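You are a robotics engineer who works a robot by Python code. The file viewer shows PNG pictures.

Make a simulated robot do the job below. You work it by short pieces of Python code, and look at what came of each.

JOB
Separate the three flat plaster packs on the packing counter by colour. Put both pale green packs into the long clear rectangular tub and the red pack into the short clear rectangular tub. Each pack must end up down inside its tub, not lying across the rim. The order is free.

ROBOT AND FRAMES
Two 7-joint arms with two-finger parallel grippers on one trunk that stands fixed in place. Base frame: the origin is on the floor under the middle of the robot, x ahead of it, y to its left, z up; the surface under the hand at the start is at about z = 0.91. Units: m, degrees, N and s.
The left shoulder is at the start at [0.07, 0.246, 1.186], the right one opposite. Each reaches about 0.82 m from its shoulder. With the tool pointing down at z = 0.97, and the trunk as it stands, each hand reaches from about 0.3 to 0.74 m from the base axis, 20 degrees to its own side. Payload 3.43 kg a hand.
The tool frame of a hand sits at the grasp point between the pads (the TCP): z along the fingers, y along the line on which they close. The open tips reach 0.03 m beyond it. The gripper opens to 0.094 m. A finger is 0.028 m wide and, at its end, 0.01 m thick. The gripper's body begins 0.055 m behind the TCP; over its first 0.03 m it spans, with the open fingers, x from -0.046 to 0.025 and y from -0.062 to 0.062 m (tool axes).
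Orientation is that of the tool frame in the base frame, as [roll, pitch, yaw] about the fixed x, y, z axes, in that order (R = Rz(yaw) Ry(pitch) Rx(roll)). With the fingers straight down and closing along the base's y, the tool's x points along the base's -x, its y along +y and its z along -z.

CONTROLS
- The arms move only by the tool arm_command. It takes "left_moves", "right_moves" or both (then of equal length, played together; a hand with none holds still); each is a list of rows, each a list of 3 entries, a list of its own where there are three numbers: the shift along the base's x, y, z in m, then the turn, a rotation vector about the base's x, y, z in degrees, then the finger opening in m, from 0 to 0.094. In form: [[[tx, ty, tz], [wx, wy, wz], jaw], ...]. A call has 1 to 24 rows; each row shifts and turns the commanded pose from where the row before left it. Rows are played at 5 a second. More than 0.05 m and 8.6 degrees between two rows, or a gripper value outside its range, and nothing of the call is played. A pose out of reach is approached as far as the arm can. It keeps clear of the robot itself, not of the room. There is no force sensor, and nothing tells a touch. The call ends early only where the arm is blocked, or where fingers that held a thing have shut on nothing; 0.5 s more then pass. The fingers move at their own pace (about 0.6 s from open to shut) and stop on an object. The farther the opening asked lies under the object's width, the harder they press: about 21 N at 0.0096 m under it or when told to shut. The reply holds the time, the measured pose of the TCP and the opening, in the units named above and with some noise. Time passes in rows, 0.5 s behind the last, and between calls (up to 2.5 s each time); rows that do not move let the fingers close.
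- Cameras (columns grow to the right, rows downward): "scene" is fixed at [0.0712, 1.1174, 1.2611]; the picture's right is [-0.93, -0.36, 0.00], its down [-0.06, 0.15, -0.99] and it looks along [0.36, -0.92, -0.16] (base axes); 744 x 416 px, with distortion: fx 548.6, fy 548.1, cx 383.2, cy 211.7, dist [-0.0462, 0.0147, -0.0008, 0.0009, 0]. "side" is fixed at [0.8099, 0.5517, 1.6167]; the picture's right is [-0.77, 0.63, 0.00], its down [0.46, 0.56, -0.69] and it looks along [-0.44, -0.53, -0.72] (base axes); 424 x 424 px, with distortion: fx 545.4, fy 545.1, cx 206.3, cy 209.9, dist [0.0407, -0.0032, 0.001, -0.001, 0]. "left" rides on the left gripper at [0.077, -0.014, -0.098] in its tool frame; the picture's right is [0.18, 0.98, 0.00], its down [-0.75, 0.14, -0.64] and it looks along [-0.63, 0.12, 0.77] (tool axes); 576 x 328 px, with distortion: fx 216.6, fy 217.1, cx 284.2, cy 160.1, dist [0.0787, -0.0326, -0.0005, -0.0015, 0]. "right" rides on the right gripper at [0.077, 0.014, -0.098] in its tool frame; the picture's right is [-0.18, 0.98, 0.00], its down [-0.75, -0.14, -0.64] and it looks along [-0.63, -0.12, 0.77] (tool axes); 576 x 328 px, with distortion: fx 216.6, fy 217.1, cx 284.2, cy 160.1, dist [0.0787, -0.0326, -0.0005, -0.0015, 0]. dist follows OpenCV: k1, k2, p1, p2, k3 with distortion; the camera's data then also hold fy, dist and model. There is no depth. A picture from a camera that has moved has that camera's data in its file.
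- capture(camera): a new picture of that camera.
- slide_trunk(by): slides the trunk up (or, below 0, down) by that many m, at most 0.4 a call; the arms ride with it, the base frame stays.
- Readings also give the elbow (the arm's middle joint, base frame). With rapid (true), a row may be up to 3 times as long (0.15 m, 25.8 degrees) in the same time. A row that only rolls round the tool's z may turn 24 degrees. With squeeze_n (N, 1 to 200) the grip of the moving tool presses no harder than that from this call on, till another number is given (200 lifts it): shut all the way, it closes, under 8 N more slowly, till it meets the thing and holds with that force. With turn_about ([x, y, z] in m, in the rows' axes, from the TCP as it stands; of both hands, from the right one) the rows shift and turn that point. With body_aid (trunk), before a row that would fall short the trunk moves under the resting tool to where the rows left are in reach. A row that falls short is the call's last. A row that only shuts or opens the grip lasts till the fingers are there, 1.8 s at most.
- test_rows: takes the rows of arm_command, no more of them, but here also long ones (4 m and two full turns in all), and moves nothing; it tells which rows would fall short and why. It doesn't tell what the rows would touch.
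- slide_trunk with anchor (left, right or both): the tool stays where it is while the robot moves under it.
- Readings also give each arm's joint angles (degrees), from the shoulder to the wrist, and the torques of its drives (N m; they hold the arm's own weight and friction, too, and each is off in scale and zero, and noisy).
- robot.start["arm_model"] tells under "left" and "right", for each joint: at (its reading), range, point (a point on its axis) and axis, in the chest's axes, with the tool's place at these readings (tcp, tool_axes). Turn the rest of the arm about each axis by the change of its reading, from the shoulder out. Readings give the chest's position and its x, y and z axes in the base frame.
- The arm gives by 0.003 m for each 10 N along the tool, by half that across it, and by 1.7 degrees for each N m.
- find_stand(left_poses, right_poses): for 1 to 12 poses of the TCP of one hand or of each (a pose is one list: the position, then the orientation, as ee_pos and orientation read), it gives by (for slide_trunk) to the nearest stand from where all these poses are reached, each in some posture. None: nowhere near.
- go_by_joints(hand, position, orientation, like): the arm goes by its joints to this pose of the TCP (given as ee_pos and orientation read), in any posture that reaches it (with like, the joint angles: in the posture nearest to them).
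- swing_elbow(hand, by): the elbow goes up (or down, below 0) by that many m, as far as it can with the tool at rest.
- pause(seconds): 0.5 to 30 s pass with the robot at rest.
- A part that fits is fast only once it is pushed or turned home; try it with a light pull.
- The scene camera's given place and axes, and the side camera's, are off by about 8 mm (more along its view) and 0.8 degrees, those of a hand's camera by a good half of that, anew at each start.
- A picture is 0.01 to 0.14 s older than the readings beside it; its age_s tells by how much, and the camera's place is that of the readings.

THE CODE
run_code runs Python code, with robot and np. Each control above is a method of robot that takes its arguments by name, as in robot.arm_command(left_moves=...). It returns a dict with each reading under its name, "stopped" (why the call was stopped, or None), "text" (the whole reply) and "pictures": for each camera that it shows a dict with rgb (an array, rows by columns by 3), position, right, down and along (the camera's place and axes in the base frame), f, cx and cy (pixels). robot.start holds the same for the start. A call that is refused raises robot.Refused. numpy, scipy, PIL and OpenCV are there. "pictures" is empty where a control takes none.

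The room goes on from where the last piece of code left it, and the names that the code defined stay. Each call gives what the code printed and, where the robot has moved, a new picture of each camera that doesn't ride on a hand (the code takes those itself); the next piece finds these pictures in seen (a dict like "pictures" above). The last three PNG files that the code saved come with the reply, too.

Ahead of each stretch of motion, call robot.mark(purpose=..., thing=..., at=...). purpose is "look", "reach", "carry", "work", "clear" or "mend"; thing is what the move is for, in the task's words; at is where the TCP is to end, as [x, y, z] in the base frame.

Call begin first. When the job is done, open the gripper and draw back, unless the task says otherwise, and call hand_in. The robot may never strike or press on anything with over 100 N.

Request:
begin()

```text
The code runs in /workdir/runs/start0.
t: 0.0
left_ee_pos: [0.4313, 0.3283, 1.2648]
left_orientation: [-180.0, 0.0, -180.0]
left_opening: 0.0938
left_joint angles: [150.6, 60.4, 60.1, 97.8, 64.6, 143.2, 159.0]
left_joint torques: [7.5, -8.42, 6.32, -3.68, -0.06, 0.1, -0.01]
left_elbow: [0.165, 0.485, 1.3236]
right_ee_pos: [0.5257, -0.0848, 1.2252]
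right_orientation: [-180.0, 0.0, 179.9]
right_opening: 0.0941
right_joint angles: [152.5, 1.4, 29.8, 74.0, 15.9, -99.1, 58.7]
right_joint torques: [12.5, 4.84, 1.1, -9.93, 0.17, -0.19, 0.02]
right_elbow: [0.2277, -0.2354, 1.433]
trunk travel left (down, up): [-0.766, 0.074]
chest position: [-0.0011, 0.0004, 1.1871]
chest axes: [[1.0, 0.0, -0.0001], [0.0, 1.0, -0.0001], [0.0001, 0.0001, 1.0]]
at 0 s; pictures: scene, side
```

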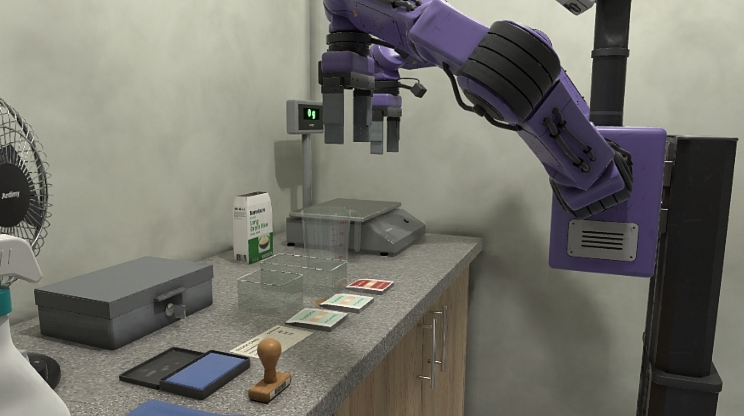

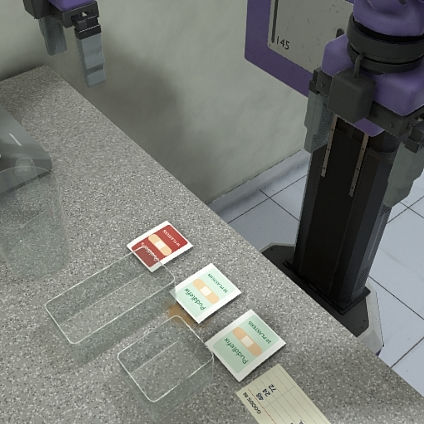

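```python
from PIL import Image
import cv2, os
print(robot.start.keys())
print(robot.start['arm_model'])
P={}
for c in ['scene','side','left','right']:
    r=robot.capture(camera=c)
    P[c]=r['pictures'][c]
    print(c,{k:v for k,v in P[c].items() if k!='rgb'})
def sv(p,name,box=None,s=3):
    im=Image.fromarray(np.asarray(p['rgb'],np.uint8))
    if box: im=im.crop(box)
    im=im.resize((int(im.width*s),int(im.height*s)),Image.BICUBIC); im.save(name)
sv(P['side'],'side.png',(20,190,320,424),4)
sv(P['left'],'left.png',None,2)
sv(P['right'],'right.png',None,2)
```

```text
dict_keys(['stopped', 'text', 't', 'left_ee_pos', 'left_orientation', 'left_opening', 'left_joint angles', 'left_joint torques', 'left_elbow', 'right_ee_pos', 'right_orientation', 'right_opening', 'right_joint angles', 'right_joint torques', 'right_elbow', 'trunk travel left (down, up)', 'chest position', 'chest axes', 'pictures', 'arm_model'])
{'left': {'at': [150.58, 60.39, 60.13, 97.77, 64.62, 143.18, 159.02], 'range': [[-66.0, 170.0], [-23.0, 147.0], [-147.0, 147.0], [2.0, 144.0], [-164.0, 164.0], [-164.0, 164.0], [-172.0, 172.0]], 'point': [[0.0698, 0.1769, 0.0001], [0.0698, 0.2461, 0.0001], [0.0909, 0.3216, 0.0375], [0.1639, 0.4851, 0.137], [0.2561, 0.4509, 0.1887], [0.4298, 0.3276, 0.2684], [0.4298, 0.3276, 0.2134]], 'axis': [[0.0, -1.0, -0.0001], [-0.8711, -0.0001, 0.4911], [-0.2426, -0.8694, -0.4305], [0.5427, 0.2462, -0.8031], [-0.7639, 0.5421, -0.35], [-0.3103, 0.8083, 0.5003], [0.0, -0.0002, 1.0]], 'slides': [False, False, False, False, False, False, False], 'tcp': [0.4298, 0.3277, 0.0784], 'tool_axes': [[-1.0, -0.0003, 0.0], [-0.0003, 1.0, 0.0002], [0.0, 0.0002, -1.0]]}, 'right': {'at': [152.5, 1.36, 29.77, 74.05, 15.92, -99.07, 58.74], 'range': [[-66.0, 170.0], [-23.0, 147.0], [-147.0, 147.0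], [2.0, 144.0], [-164.0, 164.0], [-164.0, 164.0], [-172.0, 172.0]], 'point': [[0.0698, -0.1772, 0.0001], [0.0698, -0.2464, 0.0], [0.1099, -0.2485, 0.0771], [0.2265, -0.2386, 0.2452], [0.3267, -0.193, 0.2596], [0.5251, -0.0859, 0.2298], [0.5251, -0.0859, 0.1748]], 'axis': [[0.0, -1.0, -0.0001], [0.8871, 0.0001, -0.4617], [0.4615, -0.0239, 0.8868], [-0.4309, 0.8678, 0.2477], [0.8725, 0.4707, -0.1314], [0.7404, -0.4493, -0.4999], [0.0005, 0.0002, -1.0]], 'slides': [False, False, False, False, False, False, False], 'tcp': [0.5252, -0.0859, 0.0398], 'tool_axes': [[-1.0, 0.0, -0.0005], [0.0, 1.0, 0.0002], [0.0005, 0.0002, -1.0]]}}
scene {'position': array([0.0712, 1.1174, 1.2611]), 'right': array([-0.932 , -0.3624,  0.    ]), 'down': array([-0.0585,  0.1505, -0.9869]), 'along': array([ 0.3577, -0.9198, -0.1614]), 'f': 548.6, 'cx': 383.2, 'cy': 211.7, 'fy': 548.1, 'dist': array([-0.0462,  0.0147, -0.0008,  0.0009,  0.    ]), 'model': 'radial', 'age_s': 0.035}
side {'position': array([0.8099, 0.5517, 1.6167]), 'right': array([-0.773 ,  0.6344,  0.    ]), 'down': array([ 0.4589,  0.5591, -0.6905]), 'along': array([-0.4381, -0.5337, -0.7233]), 'f': 545.4, 'cx': 206.3, 'cy': 209.9, 'fy': 545.1, 'dist': array([ 0.0407, -0.0032,  0.001 , -0.001 ,  0.    ]), 'model': 'radial', 'age_s': 0.05}
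left {'position': array([0.3534, 0.313 , 1.3614]), 'right': array([-0.1845,  0.9828, -0.0012]), 'down': array([0.7529, 0.1422, 0.6426]), 'along': array([ 0.6317,  0.1176, -0.7663]), 'f': 216.6, 'cx': 284.2, 'cy': 160.1, 'fy': 217.1, 'dist': array([ 0.0787, -0.0326, -0.0005, -0.0015,  0.    ]), 'model': 'radial', 'age_s': 0.039}
right {'position': array([ 0.4491, -0.0706,  1.3232]), 'right': array([ 1.840e-01,  9.829e-01, -4.000e-04]), 'down': array([ 0.7527, -0.1406,  0.6431]), 'along': array([ 0.632 , -0.1186, -0.7658]), 'f': 216.6, 'cx': 284.2, 'cy': 160.1, 'fy': 217.1, 'dist': array([ 0.0787, -0.0326, -0.0005, -0.0015,  0.    ]), 'model': 'radial', 'age_s': 0.029}
at 0 s; pictures: side.png, left.png, right.png
```

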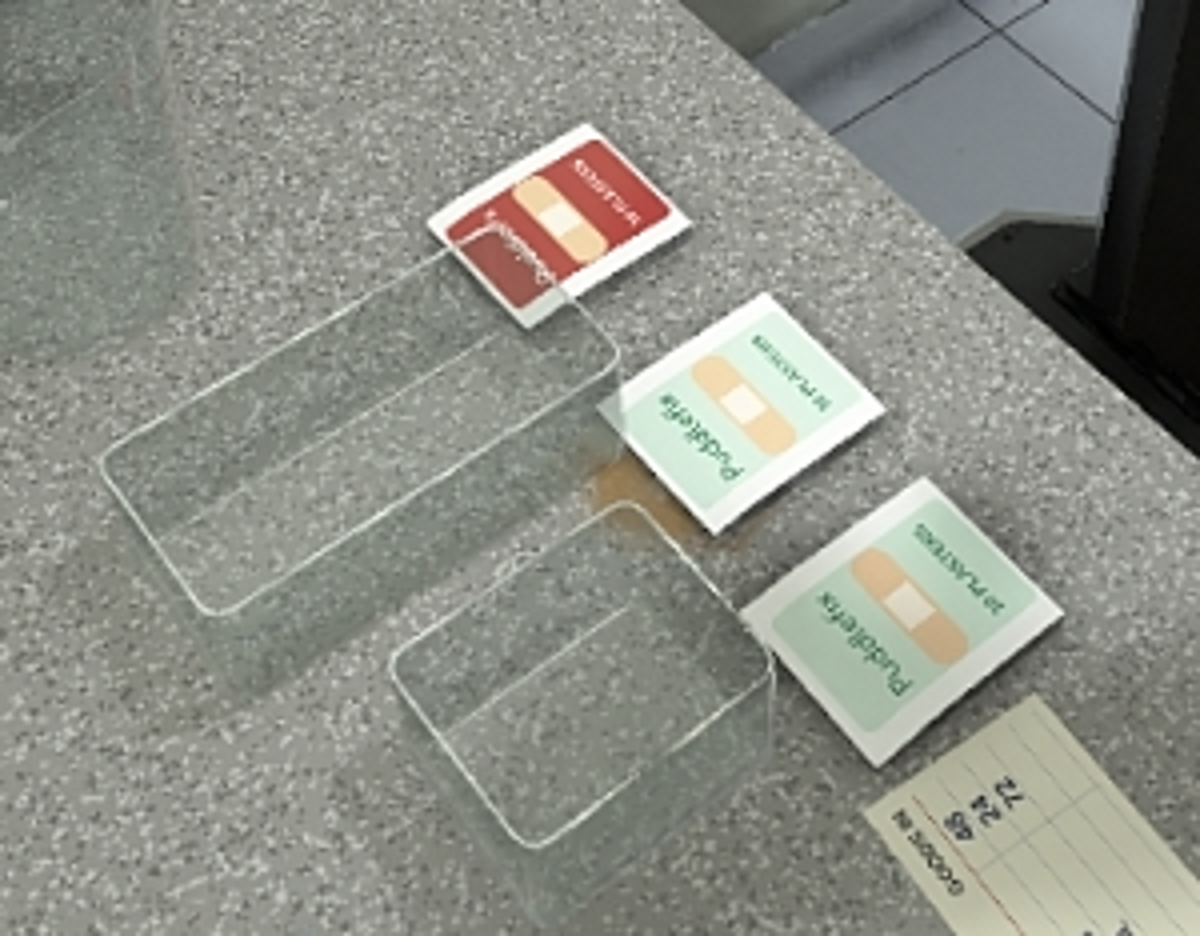

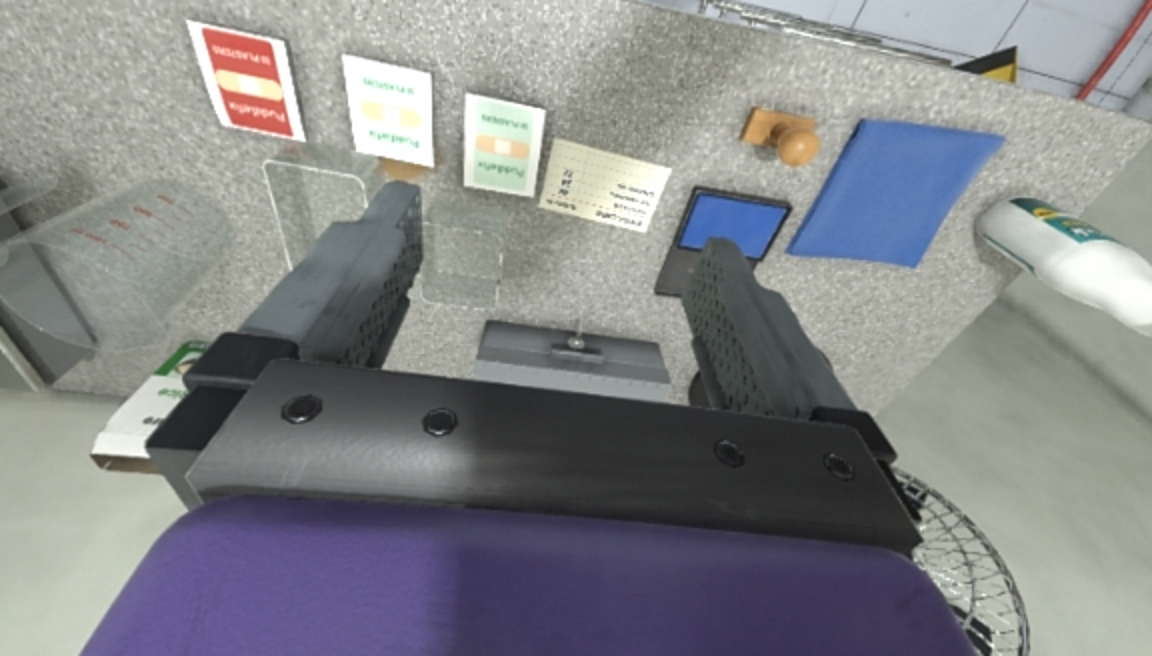

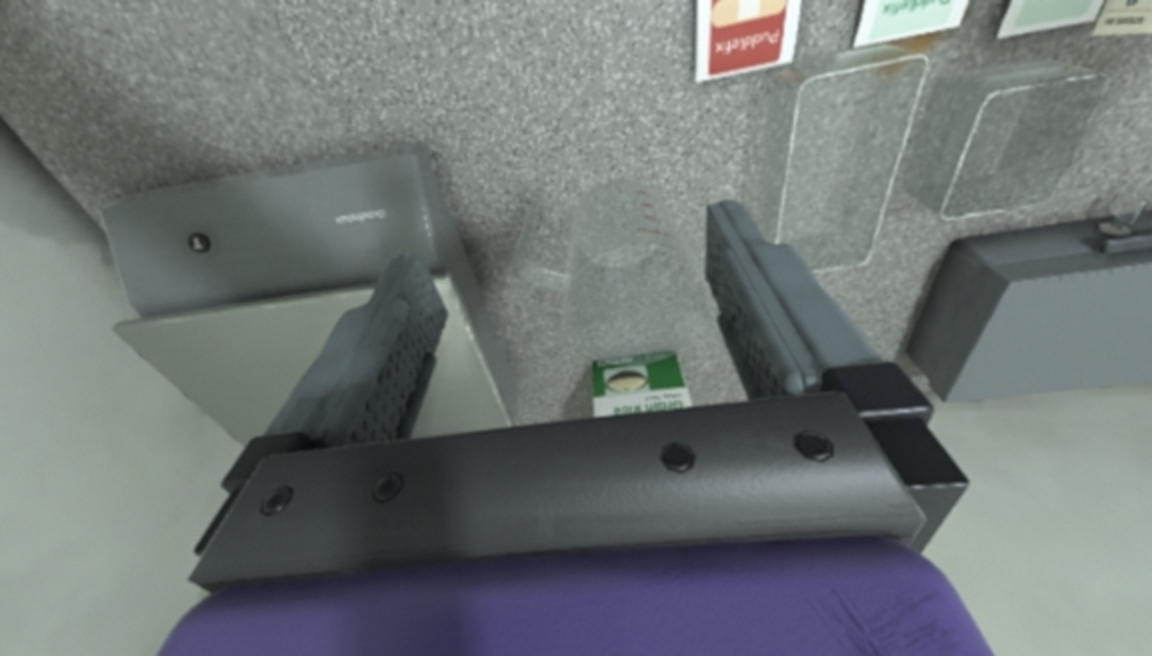

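```python
def cap(c,n=6):
    ps=[robot.capture(camera=c)['pictures'][c] for i in range(n)]
    p=dict(ps[0]); 
    p['rgb']=np.mean([q['rgb'] for q in ps],0)
    for k in ['position','right','down','along']: p[k]=np.mean([q[k] for q in ps],0)
    return p
P={c:cap(c) for c in ['scene','side','left','right']}
P0=P
sv(P['scene'],'scene.png',(220,220,420,350),6)
sv(P['left'],'left.png',(80,0,290,170),6)
sv(P['right'],'right.png',(330,0,576,150),5)
```

```text
at 0 s; pictures: scene.png, left.png, right.png
```

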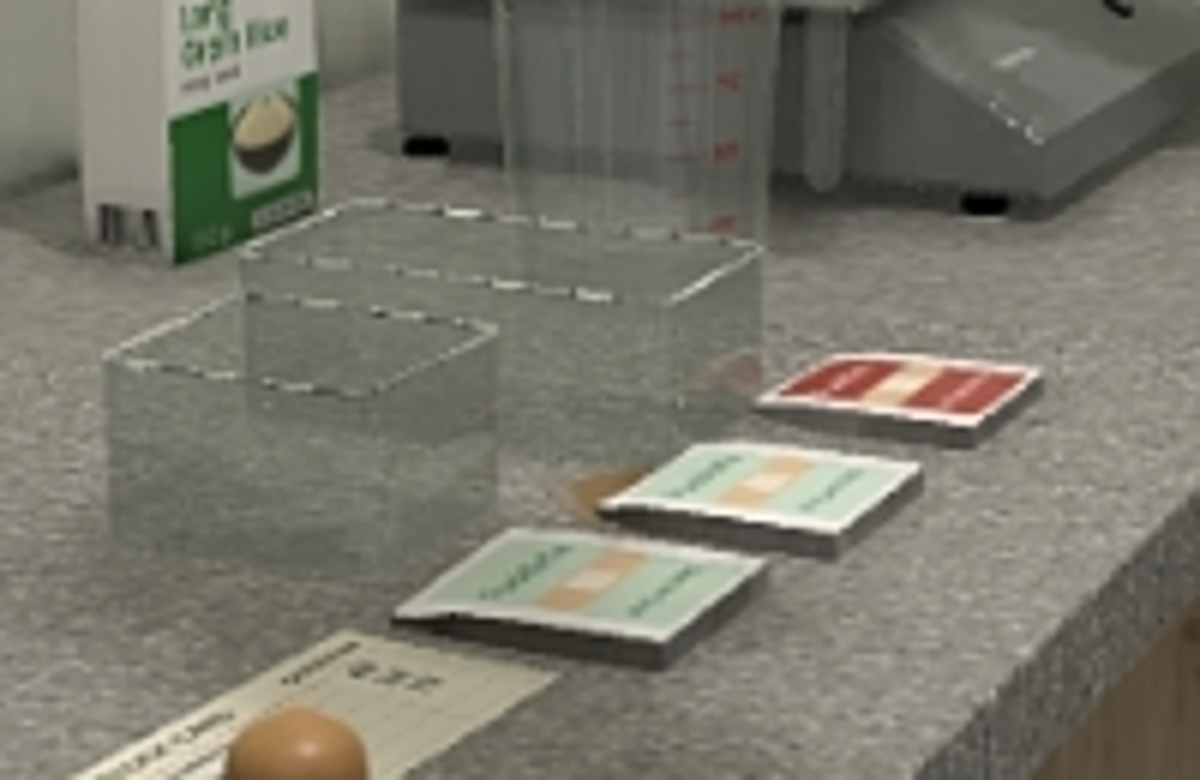

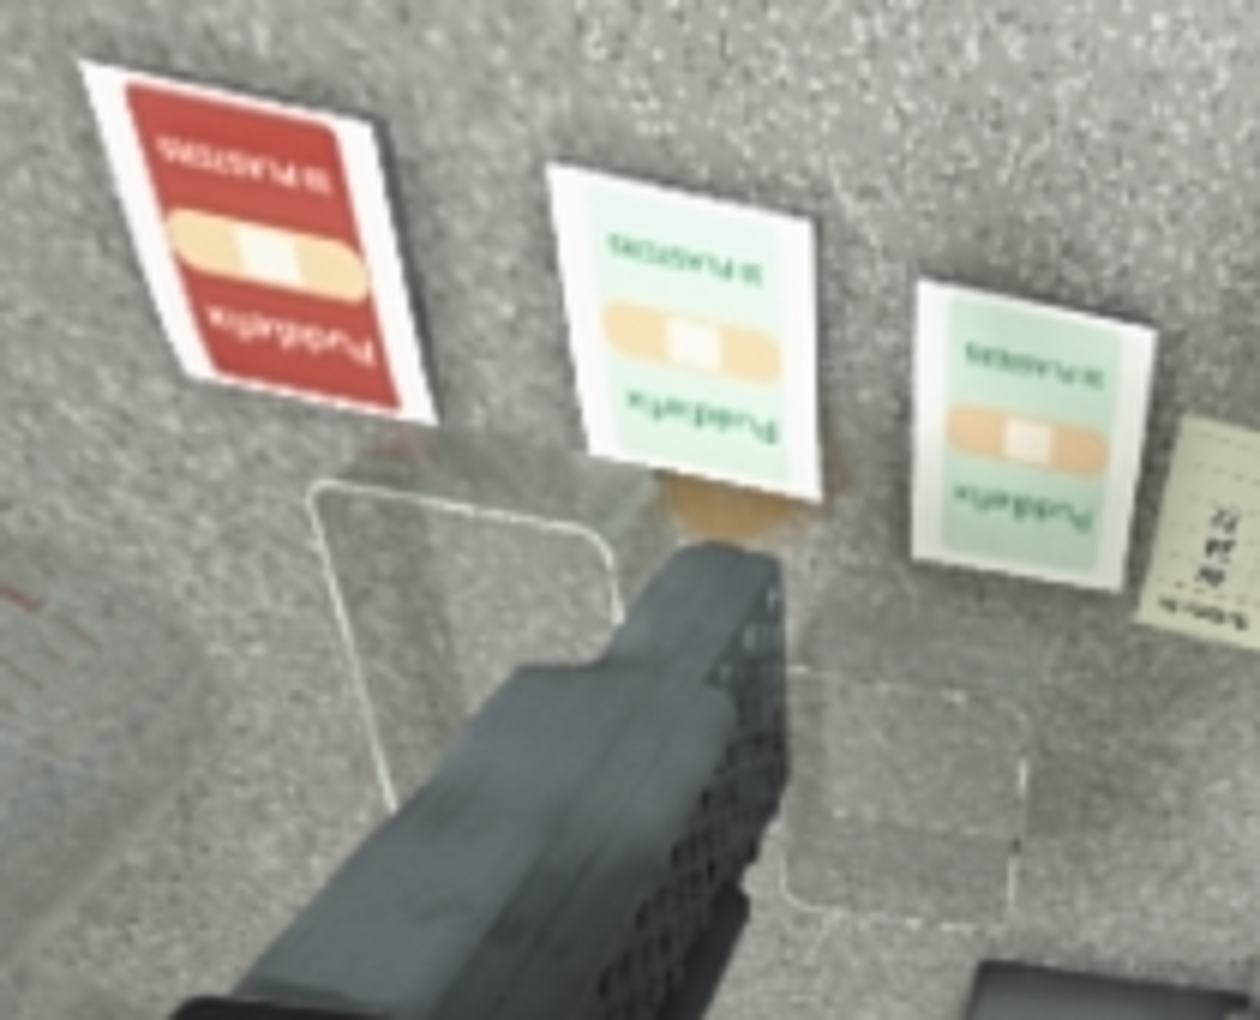

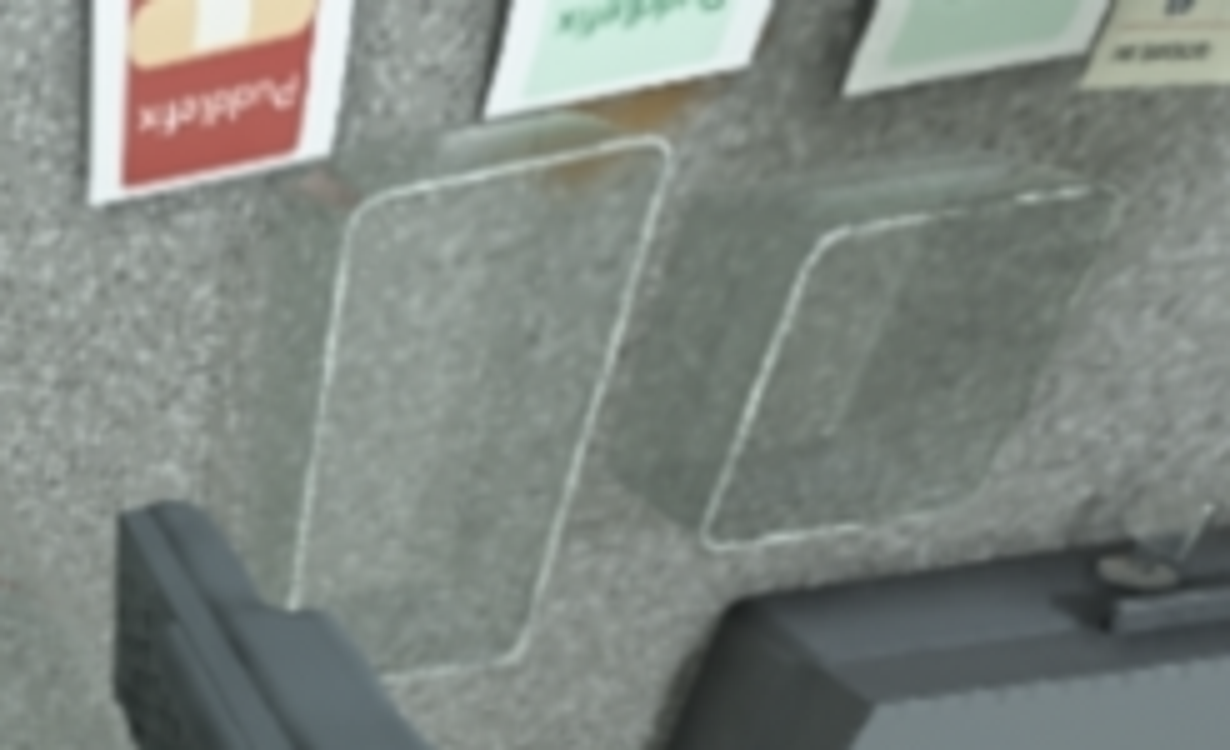

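```python
from scipy.spatial.transform import Rotation as Rot
from scipy.optimize import least_squares
def camRT(p,d=None):
    R=np.array([p['right'],p['down'],p['along']]).T
    u,s,vt=np.linalg.svd(R); R=u@vt
    t=np.array(p['position'],float)
    if d is not None:
        t=t+R@d[:3]; R=R@Rot.from_rotvec(d[3:]).as_matrix()
    return R,t
def Kof(p): return np.array([[p['f'],0,p['cx']],[0,p['fy'],p['cy']],[0,0,1.]])
def proj(p,X,d=None):
    R,t=camRT(p,d); X=np.atleast_2d(X).astype(float)
    Xc=(X-t)@R
    x=Xc[:,0]/Xc[:,2]; y=Xc[:,1]/Xc[:,2]; r2=x*x+y*y
    k1,k2,p1,p2,k3=p['dist']; g=1+k1*r2+k2*r2**2+k3*r2**3
    xd=x*g+2*p1*x*y+p2*(r2+2*x*x); yd=y*g+p1*(r2+2*y*y)+2*p2*x*y
    return np.c_[p['f']*xd+p['cx'],p['fy']*yd+p['cy']]
def ray(p,uv,d=None):
    R,t=camRT(p,d)
    n=cv2.undistortPointsIter(np.array(uv,float).reshape(-1,1,2),Kof(p),np.array(p['dist'],float),None,None,(3,50,1e-9)).reshape(-1,2)
    v=np.c_[n,np.ones(len(n))]@R.T
    return t,v/np.linalg.norm(v,axis=1,keepdims=True)
def onz(p,uv,z,d=None):
    t,v=ray(p,uv,d); return t+v*((z-t[2])/v[:,2])[:,None]
def un(pts,o,s): return (np.array(pts,float)+.5)/s-.5+np.array(o)
obs={}
def add(c,o,s,dd):
    for k,v in dd.items(): obs.setdefault(k,{})[c]=un(v,o,s)
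add('side',(20,190),4,dict(r0=(587,122),r1=(692,223),r2=(528,328),r3=(427,222),a0=(766,291),a1=(886,409),a2=(715,535),a3=(597,408),b0=(925,476),b1=(1064,614),b2=(877,768),b3=(740,612),c0=(1033,695),c3=(862,808),rc=(559,219),ac=(744,405),bc=(909,606)))
add('left',(80,0),6,dict(r0=(78,59),r1=(372,124),r2=(438,426),r3=(189,377),a0=(546,162),a1=(813,219),a2=(823,501),a3=(590,453),b0=(918,280),b1=(1157,330),b2=(1120,593),b3=(912,557),c0=(1184,414),c3=(1136,622),rc=(269,255),ac=(693,342),bc=(1029,440)))
add('scene',(220,220),6,dict(r0=(1042,368),r1=(975,425),r2=(755,405),a0=(921,463),a1=(836,534),a2=(598,507),b0=(768,560),b1=(664,641),b2=(392,615),c0=(560,676),c3=(345,630),rc=(902,384),ac=(767,481),bc=(593,579)))
add('right',(330,0),5,dict(r3=(91,206),r2=(331,154),a3=(484,118),a2=(750,63),b3=(843,97),b2=(1085,48),c3=(1081,89)))
cams=['scene','side','left','right']; keys=list(obs)
X0=np.array([onz(P['side'],[obs[k]['side']],0.915)[0] for k in keys])
sig={'scene':[.005,.005,.01]+[np.radians(.5)]*3,'side':[.005,.005,.01]+[np.radians(.5)]*3,'left':[.003,.003,.005]+[np.radians(.3)]*3,'right':[.003,.003,.005]+[np.radians(.3)]*3}
def res(x):
    D={c:x[6*i:6*i+6] for i,c in enumerate(cams)}; X=x[24:].reshape(-1,3)
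    r=[D[c]/np.array(sig[c]) for c in cams]
    for k,Xk in zip(keys,X):
        for c,uv in obs[k].items(): r.append((proj(P[c],Xk,D[c])[0]-uv)/0.4)
    return np.concatenate(r)
s=least_squares(res,np.r_[np.zeros(24),X0.ravel()])
D={c:s.x[6*i:6*i+6] for i,c in enumerate(cams)}; X=dict(zip(keys,s.x[24:].reshape(-1,3)))
np.set_printoptions(precision=4,suppress=True,linewidth=150)
print(np.std(s.fun[24:])*.4)
for c in cams: print(c,D[c][:3],np.degrees(D[c][3:]))
for k in keys: print(k,X[k])
for n in 'rab':
    q=[X[n+str(i)] for i in range(4)]
    print(n,np.mean(q,0),[round(np.linalg.norm(q[i]-q[(i+1)%4]),4) for i in range(4)], np.degrees(np.arctan2(*((q[2]+q[3]-q[0]-q[1])[[1,0]]))))
sv(P['side'],'side.png',(30,235,240,424),6)
```

```text
0.16128701034395268
scene [0.0026 0.0004 0.0006] [ 0.3221  0.3335 -0.0662]
side [-0.0018  0.0006  0.001 ] [-0.2433 -0.1765 -0.0454]
left [ 0.0003  0.003  -0.0003] [-0.163  -0.0071 -0.0212]
right [-0.0004 -0.0025  0.0003] [ 0.1508  0.0128 -0.1016]
r0 [0.4648 0.0154 0.9213]
r1 [0.4647 0.0889 0.9209]
r2 [0.5479 0.0891 0.9196]
r3 [0.5483 0.0164 0.9181]
a0 [0.4643 0.1355 0.9215]
a1 [0.464  0.2082 0.9199]
a2 [0.5483 0.2088 0.9183]
a3 [0.5481 0.1349 0.9169]
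b0 [0.4733 0.2397 0.9206]
b1 [0.4731 0.3128 0.92  ]
b2 [0.5618 0.3127 0.9156]
b3 [0.5621 0.2392 0.9193]
c0 [0.4994 0.3253 0.9103]
c3 [0.574  0.3193 0.9121]
rc [0.5059 0.052  0.921 ]
ac [0.505  0.1717 0.9207]
bc [0.5141 0.2762 0.9208]
r [0.5064 0.0524 0.92  ] [np.float64(0.0735), np.float64(0.0832), np.float64(0.0728), np.float64(0.0835)] 0.4345529670611968
a [0.5062 0.1719 0.9192] [np.float64(0.0727), np.float64(0.0843), np.float64(0.074), np.float64(0.0839)] -0.021632219105391086
b [0.5176 0.2761 0.9188] [np.float64(0.0732), np.float64(0.0888), np.float64(0.0735), np.float64(0.0888)] -0.20731136088192215
at 0 s; pictures: side.png
```

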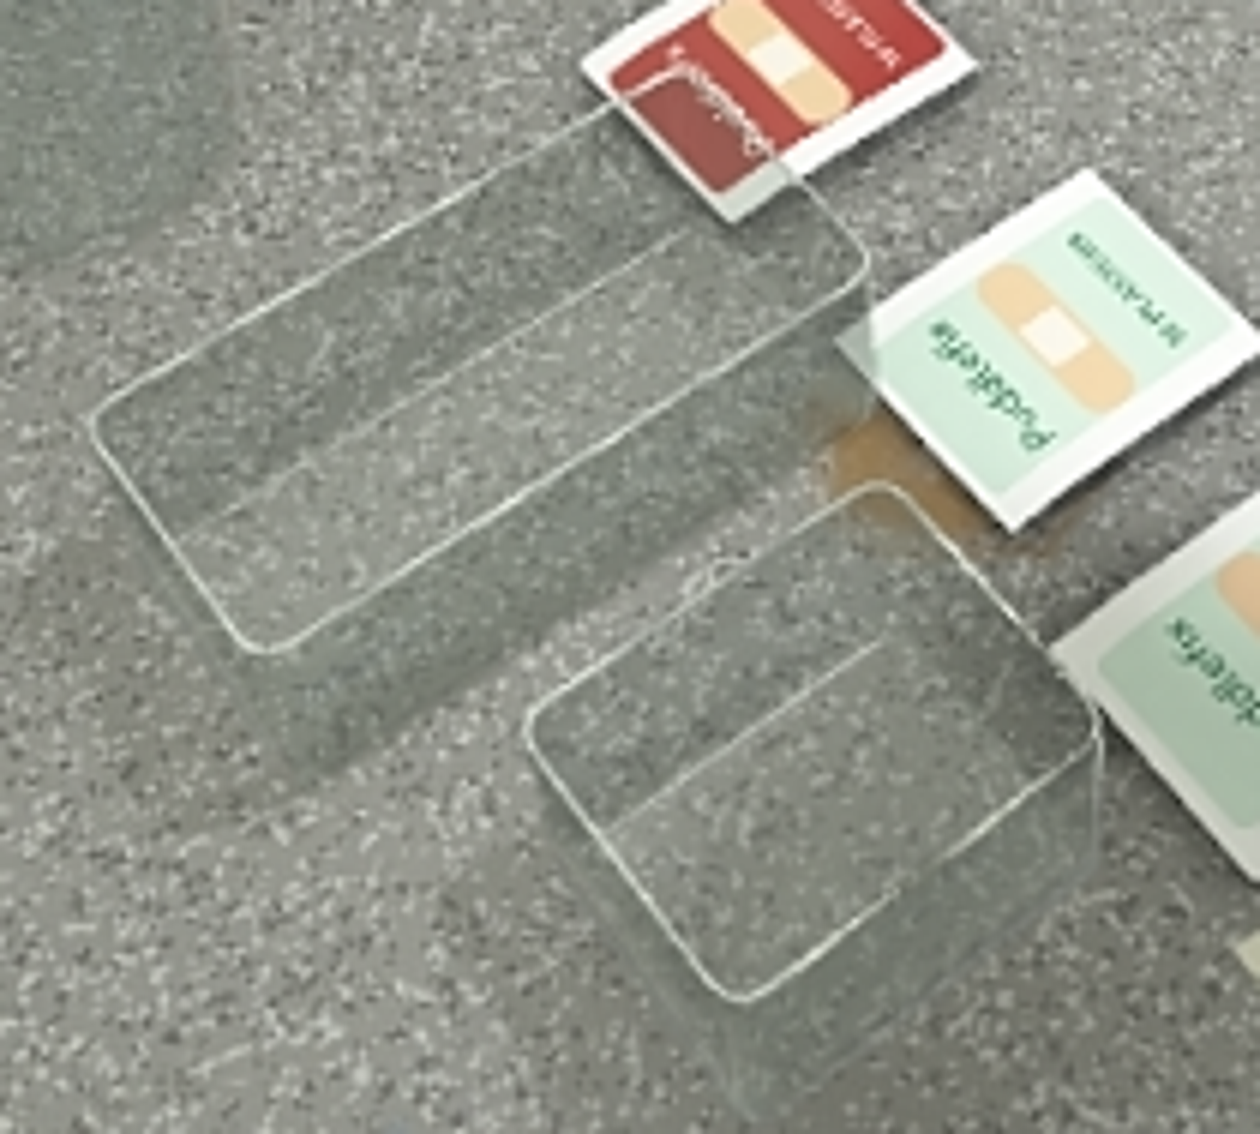

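```python
rim={'long':{'side':un([(150,385),(300,293),(450,201),(590,118),(800,178),(845,228),(820,311),(650,418),(500,513),(320,626),(230,621),(120,475),(93,427),(263,653),(867,265)],(30,235),6),
 'right':un([(420,186),(520,165),(620,146),(667,150),(650,225),(600,400),(545,580),(515,657),(430,672),(298,580),(320,420),(345,260),(360,210)],(330,0),5),
 'left':un([(380,494),(470,513),(560,528),(600,545),(614,595),(318,490),(325,555),(357,680),(388,795)],(80,0),6),
 'scene':un([(460,213),(640,233),(300,257),(410,273),(595,295),(715,273),(300,226)],(220,220),6)},
 'short':{'side':un([(600,668),(700,600),(830,508),(880,486),(940,540),(1020,626),(1098,745),(1040,795),(960,852),(820,953),(742,1000),(680,940),(570,797),(528,735)],(30,235),6),
 'right':un([(900,222),(1060,194),(825,243),(790,320),(730,470),(708,542),(780,537),(850,527)],(330,0),5),
 'left':un([(880,682),(960,696),(1023,775),(1013,890),(925,921),(850,914),(784,860)],(80,0),6),
 'scene':un([(320,303),(440,319),(440,358),(310,387),(180,369),(170,326)],(220,220),6)}}
def sdf(q,pts):
    cx,cy,L,W,yaw,z,r=q
    v=(pts[:,:2]-[cx,cy])@np.array([[np.cos(yaw),-np.sin(yaw)],[np.sin(yaw),np.cos(yaw)]])
    d=np.abs(v)-[L/2-r,W/2-r]
    return np.linalg.norm(np.maximum(d,0),axis=1)+np.minimum(d.max(1),0)-r
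T={}
for n,o in rim.items():
    c0=onz(P['side'],o['side'],0.97,D['side']).mean(0)
    f=lambda q:np.concatenate([sdf(q,onz(P[c],uv,q[5],D[c]))*(0.3 if c=='scene' else 1) for c,uv in o.items()])
    s=least_squares(f,[c0[0],c0[1],.17 if n=='long' else .1,.085,0,.975,.01]); T[n]=s.x
    print(n,s.x,np.std(s.fun)); print(s.fun*1000)
# floor lines
for uv in [[(205,525),(680,235)],[(615,830),(880,640)],[(320,780),(760,480)]]:
    print(onz(P['side'],un(uv,(30,235),6),0.913,D['side']))
print(onz(P['right'],un([(835,430),(915,235),(985,475),(1060,320),(600,440),(675,210),(255,330)],(330,0),5),0.913,D['right']))
# orthographic views
def ortho(p,d,z,xr=(.42,.80),yr=(-.08,.40),res=.0005):
    xs=np.arange(xr[1],xr[0],-res); ys=np.arange(yr[1],yr[0],-res)
    XX,YY=np.meshgrid(xs,ys,indexing='ij')
    uv=proj(p,np.c_[XX.ravel(),YY.ravel(),np.full(XX.size,z)],d).reshape(*XX.shape,2).astype(np.float32)
    return cv2.remap(np.asarray(p['rgb'],np.uint8),uv[...,0],uv[...,1],cv2.INTER_CUBIC)
Image.fromarray(ortho(P['side'],D['side'],.912)).save('o1.png')
Image.fromarray(ortho(P['right'],D['right'],.912)).save('o2.png')
sv(P['scene'],'scene.png',(290,0,450,170),6)
```

```text
long [0.6323 0.117  0.1685 0.0823 0.0008 0.9741 0.0082] 0.0007155903341909742
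[-1.3965 -0.6407  0.1546  0.1658  0.4003 -0.171   1.4422  0.706   0.2015 -0.6089 -0.0772  0.6138  0.6411  0.2812 -0.0602  0.8329  0.7064  0.1648
 -0.681  -1.0701 -0.0612  0.1224  0.0494 -1.5911 -0.0556  0.4986  0.2716  0.7615 -0.1424 -0.7962 -0.1904 -0.0168  0.3949 -0.9522 -0.5975  0.2879
  0.5802  1.1661  0.2424 -2.134  -0.6064  0.1689 -0.2901  0.8927]
short [0.6317 0.2467 0.0987 0.0831 0.0041 0.9738 0.0075] 0.000672125439554387
[ 0.1247 -0.0577  0.4689 -0.4349 -1.0055 -0.7599  0.1642  0.9979  0.2725 -0.7659 -0.0862  0.7615  0.6537  0.7707 -0.1018 -0.1099  0.2333 -0.3956
  0.1286 -0.4969 -0.6645 -0.1603  1.1928  1.0153 -0.2247  0.0534 -1.4878  0.2769 -0.6012  1.2736  0.4147 -0.4859 -0.4493 -1.0176  1.059 ]
[[0.699  0.0778 0.913 ]
 [0.5584 0.079  0.913 ]]
[[0.6661 0.2092 0.913 ]
 [0.5898 0.2089 0.913 ]]
[[0.7119 0.1553 0.913 ]
 [0.5861 0.1542 0.913 ]]
[[0.6784 0.2851 0.913 ]
 [0.6114 0.2839 0.913 ]
 [0.7079 0.3478 0.913 ]
 [0.6501 0.3466 0.913 ]
 [0.6659 0.2028 0.913 ]
 [0.5885 0.2036 0.913 ]
 [0.6    0.0742 0.913 ]]
at 0 s; pictures: o1.png, o2.png, scene.png
```

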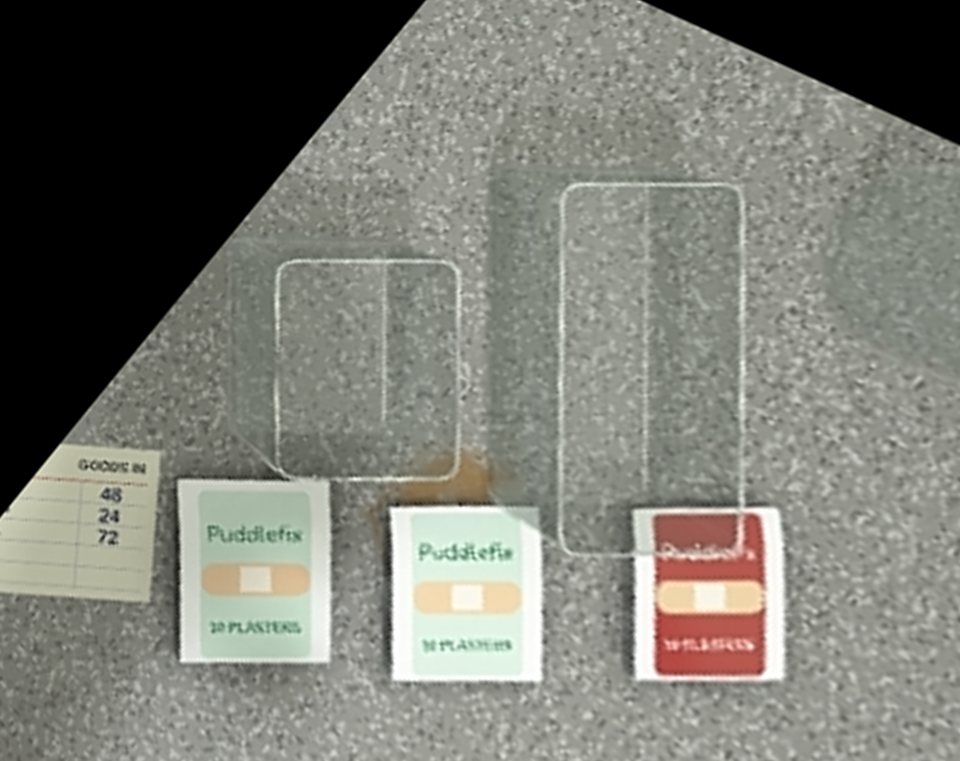

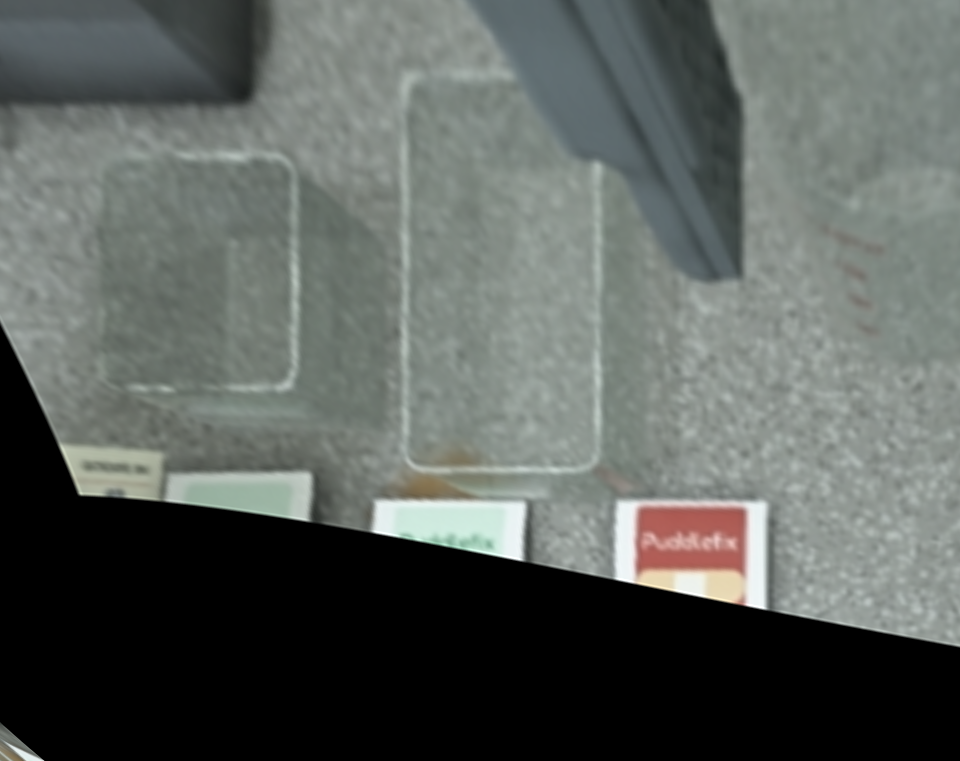

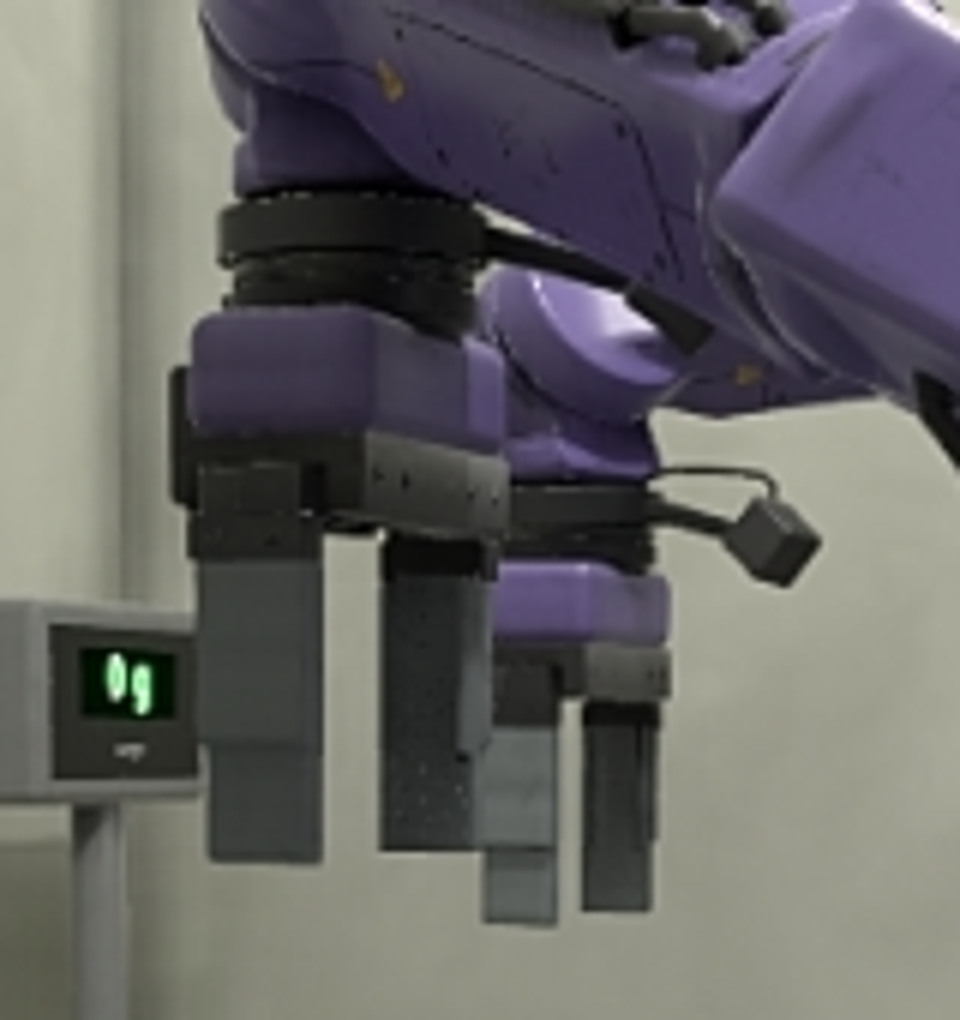

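```python
r=robot.capture(camera='left'); print(r['text'])
R0=np.diag([-1.,1,-1])
def Rt(tilt,yaw=0): # tilt>0: fingers point forward
    return Rot.from_euler('z',yaw,degrees=True).as_matrix()@Rot.from_euler('y',-tilt,degrees=True).as_matrix()@R0
print(Rt(45))
CORN=np.array([.014,0,.03])
def tcp_from_corner(c,tilt,yaw=0): return np.array(c)-Rt(tilt,yaw)@CORN
def rows_from(poses,p,R):
    rows=[]
    for q,Q,j in poses:
        rows.append([[float(v) for v in q-p],[float(v) for v in Rot.from_matrix(Q@R.T).as_rotvec(degrees=True)],float(j)]); p,R=q,Q
    return rows
p=np.array(robot.start['left_ee_pos'])
W=[((.483,.276,.96),48),((.483,.276,.913),48),((.48,.26,1.01),45),((.655,.117,1.045),0),((.655,.117,.978),0),((.62,.117,1.02),5),((.474,.172,.96),48),((.474,.172,.913),48),((.47,.16,1.01),45),((.59,.117,1.045),0),((.59,.117,.978),0),((.56,.117,1.02),5),((.474,.052,.96),48),((.474,.052,.913),48),((.47,.06,1.01),45),((.625,.247,1.045),0),((.625,.247,.978),0),((.5,.3,1.15),0)]
rows=rows_from([(tcp_from_corner(c,t),Rt(t),.088) for c,t in W],p,R0)
print(robot.test_rows(left_moves=rows)['text'])
```

```text
taken
[[-0.7071  0.      0.7071]
 [ 0.      1.      0.    ]
 [-0.7071  0.     -0.7071]]
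left hand would fall short: row 1, 2, 3, 4, 7, 8, 9, 14 (row 1: joint 3, 7 at its end (1 is at the shoulder); short by 0.166 m and 28.0 degrees; another posture of the arm reaches the last pose; with body_aid the robot looks for a place from which the rows are in reach)
at 0 s; pictures: scene, side
```

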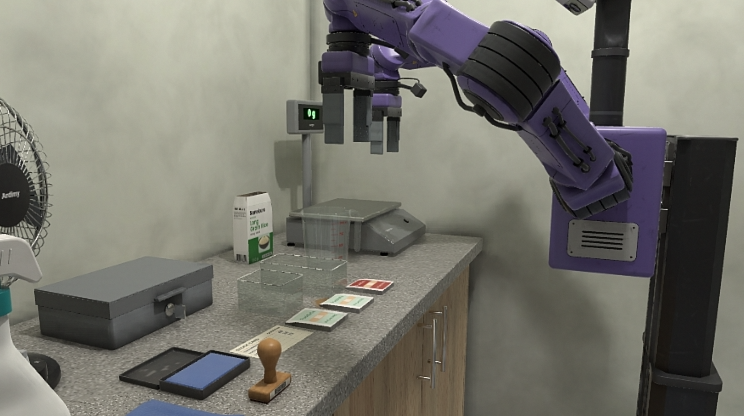

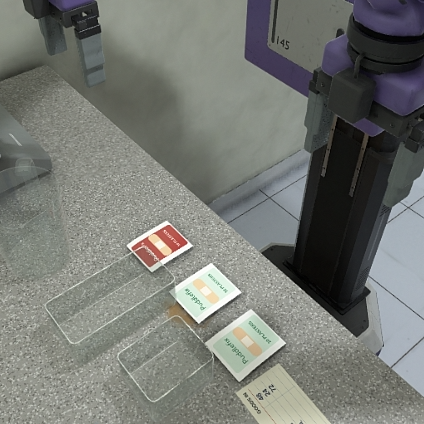

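```python
AM=robot.start['arm_model']; CH=np.array(robot.start['chest position'])
def fk(q,h='left',ch=None,full=False):
    m=AM[h]; ch=CH if ch is None else ch
    R=np.eye(3); t=np.zeros(3); pts=[]
    for i in range(7):
        a=np.array(m['axis'][i]); a=a/np.linalg.norm(a); p=np.array(m['point'][i])
        pts.append(R@p+t+ch)
        Ri=cv2.Rodrigues(a*np.radians(q[i]-m['at'][i]))[0]
        t=t+R@(p-Ri@p); R=R@Ri
    pos=R@np.array(m['tcp'])+t+ch; Q=R@np.array(m['tool_axes']).T
    return (pos,Q,pts) if full else (pos,Q)
def ik(p,Q,q0,h='left',ch=None,w=1e-5):
    lo,hi=np.array(AM[h]['range']).T
    q0=np.clip(q0,lo+.1,hi-.1)
    def f(q):
        a,B=fk(q,h,ch); return np.r_[a-p,.2*Rot.from_matrix(B@Q.T).as_rotvec(),w*(q-q0)]
    s=least_squares(f,q0,bounds=(lo,hi),max_nfev=60); return s.x,np.linalg.norm(s.fun[:6])
rng=np.random.default_rng(0)
lo,hi=np.array(AM['left']['range']).T
for c,t in [((.483,.276,.913),48),((.474,.052,.913),48),((.655,.117,.978),0),((.625,.247,.978),0)]:
    print(c,t); S=[]
    for i in range(25):
        q,e=ik(tcp_from_corner(c,t),Rt(t),rng.uniform(lo,hi))
        if e<5e-4: S.append(q)
    for q in sorted(S,key=lambda q:(q[5]>0,q[0])): print(np.round(q),fk(q,full=True)[2][3])
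```

```text
(0.483, 0.276, 0.913) 48
[ -66.  101. -139.  137. -142.  -63.  103.] [0.1451 0.5272 1.1966]
[  26.   81.  131.  137. -139.  -68.   90.] [0.1167 0.5285 1.1336]
[  88.   82.   68.  137. -141.  -65.   98.] [0.1344 0.5297 1.1733]
[  95.   82.   60.  137. -141.  -64.   99.] [0.1367 0.5294 1.1785]
[ 109.   80.   46.  137. -142.  -63.  101.] [0.1424 0.528  1.1908]
[ 139.   62.   12.  137. -147.  -56.  121.] [0.1836 0.499  1.2754]
[  31.   81.  125.  137.    3.   68. -126.] [0.1187 0.529  1.1381]
[  31.   81.  125.  137.    3.   68. -126.] [0.1188 0.529  1.1382]
[  43.   82.  114.  137.    3.   67. -124.] [0.1224 0.5297 1.1466]
[  54.   83.  102.  137.    4.   66. -122.] [0.1257 0.53   1.1539]
[  57.   83.   99.  137.    4.   66. -122.] [0.1263 0.53   1.1552]
[136.  67.  16. 137.   4.  58. -96.] [0.1721 0.5106 1.2527]
[139. -23. -12. 137. -32.  55.  20.] [0.2672 0.1391 1.371 ]
[144.  39.   3. 137.  -3.  50. -59.] [0.2256 0.4287 1.3513]
(0.474, 0.052, 0.913) 48
[  26.   24.  124.  126. -148. -116.   97.] [0.2024 0.3411 0.9466]
[  73.   34.   83.  126. -124. -108.  131.] [0.3128 0.3853 1.1106]
[  94.   29.   65.  126. -119.  -98.  141.] [0.3351 0.3634 1.1954]
[ -6.  -9. 146. 126. -62.  96. 172.] [0.0612 0.1849 0.9028]
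[ 96.  29.  64. 126.   2.  98. -98.] [0.3358 0.3615 1.1999]
[ 98.  27.  62. 126.   4.  96. -95.] [0.3372 0.3561 1.2118]
[ 99.  27.  61. 126.   4.  96. -95.] [0.3374 0.3553 1.2136]
[110.  20.  52. 126.  13.  88. -82.] [0.3379 0.3253 1.2649]
[117.  15.  47. 126.  18.  81. -74.] [0.3327 0.2984 1.2983]
[120.  12.  45. 126.  21.  78. -70.] [0.3287 0.2851 1.3121]
[122.  10.  43. 126.  22.  76. -67.] [0.3251 0.2745 1.322 ]
[146. -23.  31. 126.  36.  44. -26.] [0.2361 0.1196 1.3887]
[146. -23.  31. 126.  36.  44. -26.] [0.2359 0.1194 1.3887]
[146. -23.  31. 126.  36.  44. -26.] [0.2359 0.1194 1.3887]
(0.655, 0.117, 0.978) 0
[  75.   -2.  147.   34.  -99. -132.   69.] [0.3543 0.2181 1.1388]
[  83.    4.  118.   34.  -75. -122.   68.] [0.3587 0.2405 1.163 ]
[  98.    5.   69.   34.  -36. -103.   59.] [0.3583 0.2432 1.2158]
[101.   3.  57.  34. -26. -99.  56.] [0.3568 0.2371 1.2275]
[102.   2.  53.  34. -23. -98.  55.] [0.3563 0.235  1.2305]
[105.  -0.  42.  34. -13. -95.  51.] [0.3543 0.2264 1.2398]
[105.  -1.  39.  34. -10. -94.  50.] [0.3537 0.2239 1.2418]
[108. -21. -25.  34.  59. -92.  32.] [0.3389 0.1558 1.2462]
[108.  -5.  23.  34.   6. -91.  45.] [0.35   0.2075 1.251 ]
[108.  -6.  22.  34.   7. -91.  44.] [0.3499 0.207  1.2512]
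[109. -10.  10.  34.  20. -90.  40.] [0.3468 0.1932 1.2544]
[ 91.   6.  90.  34.  54. 111. 172.] [0.3597 0.2475 1.1923]
[ 91.   6.  90.  34.  55. 111. 172.] [0.3597 0.2474 1.1925]
[107.  -4.  29.  34. 126.  92. 172.] [0.3514 0.2137 1.2482]
[107.  -4.  29.  34. 126.  92. 172.] [0.3514 0.2137 1.2483]
[110. -15.  -6.  34. 164.  90. 163.] [0.3431 0.1759 1.2536]
(0.625, 0.247, 0.978) 0
[  64.  -19. -147.   60. -161. -148.   42.] [0.3313 0.1679 1.0892]
[  64.  -19. -147.   60. -161. -148.   42.] [0.3313 0.1679 1.0893]
[  89.   32.   93.   60.  -55. -113.   65.] [0.3293 0.3762 1.1859]
[  91.   32.   90.   60.  -53. -111.   64.] [0.3291 0.3763 1.1931]
[105.  30.  63.  60. -40. -97.  55.] [0.3282 0.3661 1.2426]
[109.  27.  55.  60. -34. -92.  52.] [0.3279 0.358  1.2586]
[114. -23. -42.  60.  75. -86.   4.] [0.3277 0.1517 1.2803]
[114. -23. -42.  60.  75. -86.   4.] [0.3276 0.1517 1.2804]
[115.  22.  41.  60. -24. -86.  45.] [0.3275 0.3393 1.2828]
[119. -16. -27.  60.  57. -80.   7.] [0.3272 0.1792 1.3028]
[121. -12. -19.  60.  46. -77.  11.] [0.327  0.1977 1.3121]
[  64.  -19. -147.   60. -101.  148.  102.] [0.3313 0.1679 1.0893]
[ 92.  32.  89.  60.  55. 110. 172.] [0.3291 0.3763 1.1938]
[ 114.  -23.  -42.   60. -155.   86.  134.] [0.3277 0.1517 1.2803]
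[120.  16.  26.  60. 125.  79. 172.] [0.3271 0.3114 1.3044]
at 0 s; pictures: none, as the robot has not moved
```

```python
def Rt(tilt,yaw=0,spin=-180,roll=0):
    return Rot.from_euler('z',yaw,degrees=True).as_matrix()@Rot.from_euler('x',roll,degrees=True).as_matrix()@Rot.from_euler('y',-tilt,degrees=True).as_matrix()@Rot.from_euler('z',spin,degrees=True).as_matrix()@R0
CORN=np.array([-.014,0,.03])
p=np.array(robot.start['left_ee_pos'])
A=50
W=[((.483,.276,.96),A),((.483,.276,.913),A),((.48,.26,1.01),45),((.655,.117,1.045),0),((.655,.117,.978),0),((.62,.117,1.02),5),((.474,.172,.96),A),((.474,.172,.913),A),((.47,.16,1.01),45),((.59,.117,1.045),0),((.59,.117,.978),0),((.56,.117,1.02),5),((.474,.052,.96),A),((.474,.052,.913),A),((.47,.06,1.01),45),((.625,.247,1.045),0),((.625,.247,.978),0),((.5,.3,1.15),0)]
poses=[(tcp_from_corner(c,t),Rt(t),.088) for c,t in W]
pre=[(p+(poses[0][0]-p)*u,Rt(A*u,spin=-180*u),.09) for u in (.25,.5,.75)]
rows=rows_from(pre+poses,p,R0)
print(robot.test_rows(left_moves=rows)['text'])
q=np.array(AM['left']['at'])
for a,B,j in pre+poses:
    q,e=ik(a,B,q,w=3e-5); print(np.round(q),round(e,4),fk(q,full=True)[2][3])
```

```text
every row is in reach
[146.  71.  62. 114.  67. 119. 136.] 0.0 [0.1476 0.5116 1.2779]
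[142.  80.  57. 129.  59.  99. 107.] 0.0 [0.1283 0.527  1.2371]
[135.  86.  49. 139.  41.  81.  80.] 0.0 [0.1136 0.5335 1.2048]
[126.  83.  37. 141.  10.  66.  61.] 0.0 [0.1238 0.5321 1.1978]
[118.  79.  35. 138.  -0.  62.  73.] 0.0 [0.1456 0.5269 1.2002]
[132.  80.  45. 141.  28.  74.  52.] 0.0 [0.1364 0.5277 1.2196]
[102.   3.  74.  30.  72. 114. -12.] 0.0003 [0.3549 0.2341 1.2386]
[ 96.   6.  76.  34.  71. 105.  -6.] 0.0 [0.359  0.2457 1.2083]
[102.  20.  79.  63.  68. 103.  10.] 0.0 [0.3458 0.318  1.2404]
[ 89.  62.  74. 141.  -1.  90.  65.] 0.0001 [0.2279 0.4899 1.1771]
[ 84.  60.  70. 138.  -9.  88.  70.] 0.0 [0.2339 0.4844 1.1584]
[ 96.  60.  82. 140.  15.  96.  57.] 0.0 [0.2372 0.4835 1.1999]
[ 97.  22.  92.  66.  54. 119.   4.] 0.0001 [0.3458 0.3279 1.2231]
[ 90.  23.  92.  68.  52. 112.   8.] 0.0 [0.3467 0.3326 1.1871]
[ 93.  30.  95.  84.  50. 114.  16.] 0.0 [0.3333 0.3667 1.2032]
[ 83.  34.  82. 130.  -8. 111.  62.] 0.0 [0.3216 0.3856 1.1502]
[ 78.  34.  78. 126. -14. 108.  66.] 0.0 [0.3187 0.3823 1.1259]
[ 87.  37.  90. 131.   5. 114.  55.] 0.0 [0.3182 0.3958 1.1743]
[ 93.  31. 100.  58.  42. 125. -17.] 0.0001 [0.3319 0.3694 1.2053]
[ 85.  32. 102.  60.  42. 118. -12.] 0.0 [0.3296 0.3744 1.1695]
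[107.  55.  97.  90.  44. 144. -19.] 0.0 [0.2498 0.4665 1.2464]
at 0 s; pictures: scene, side
```

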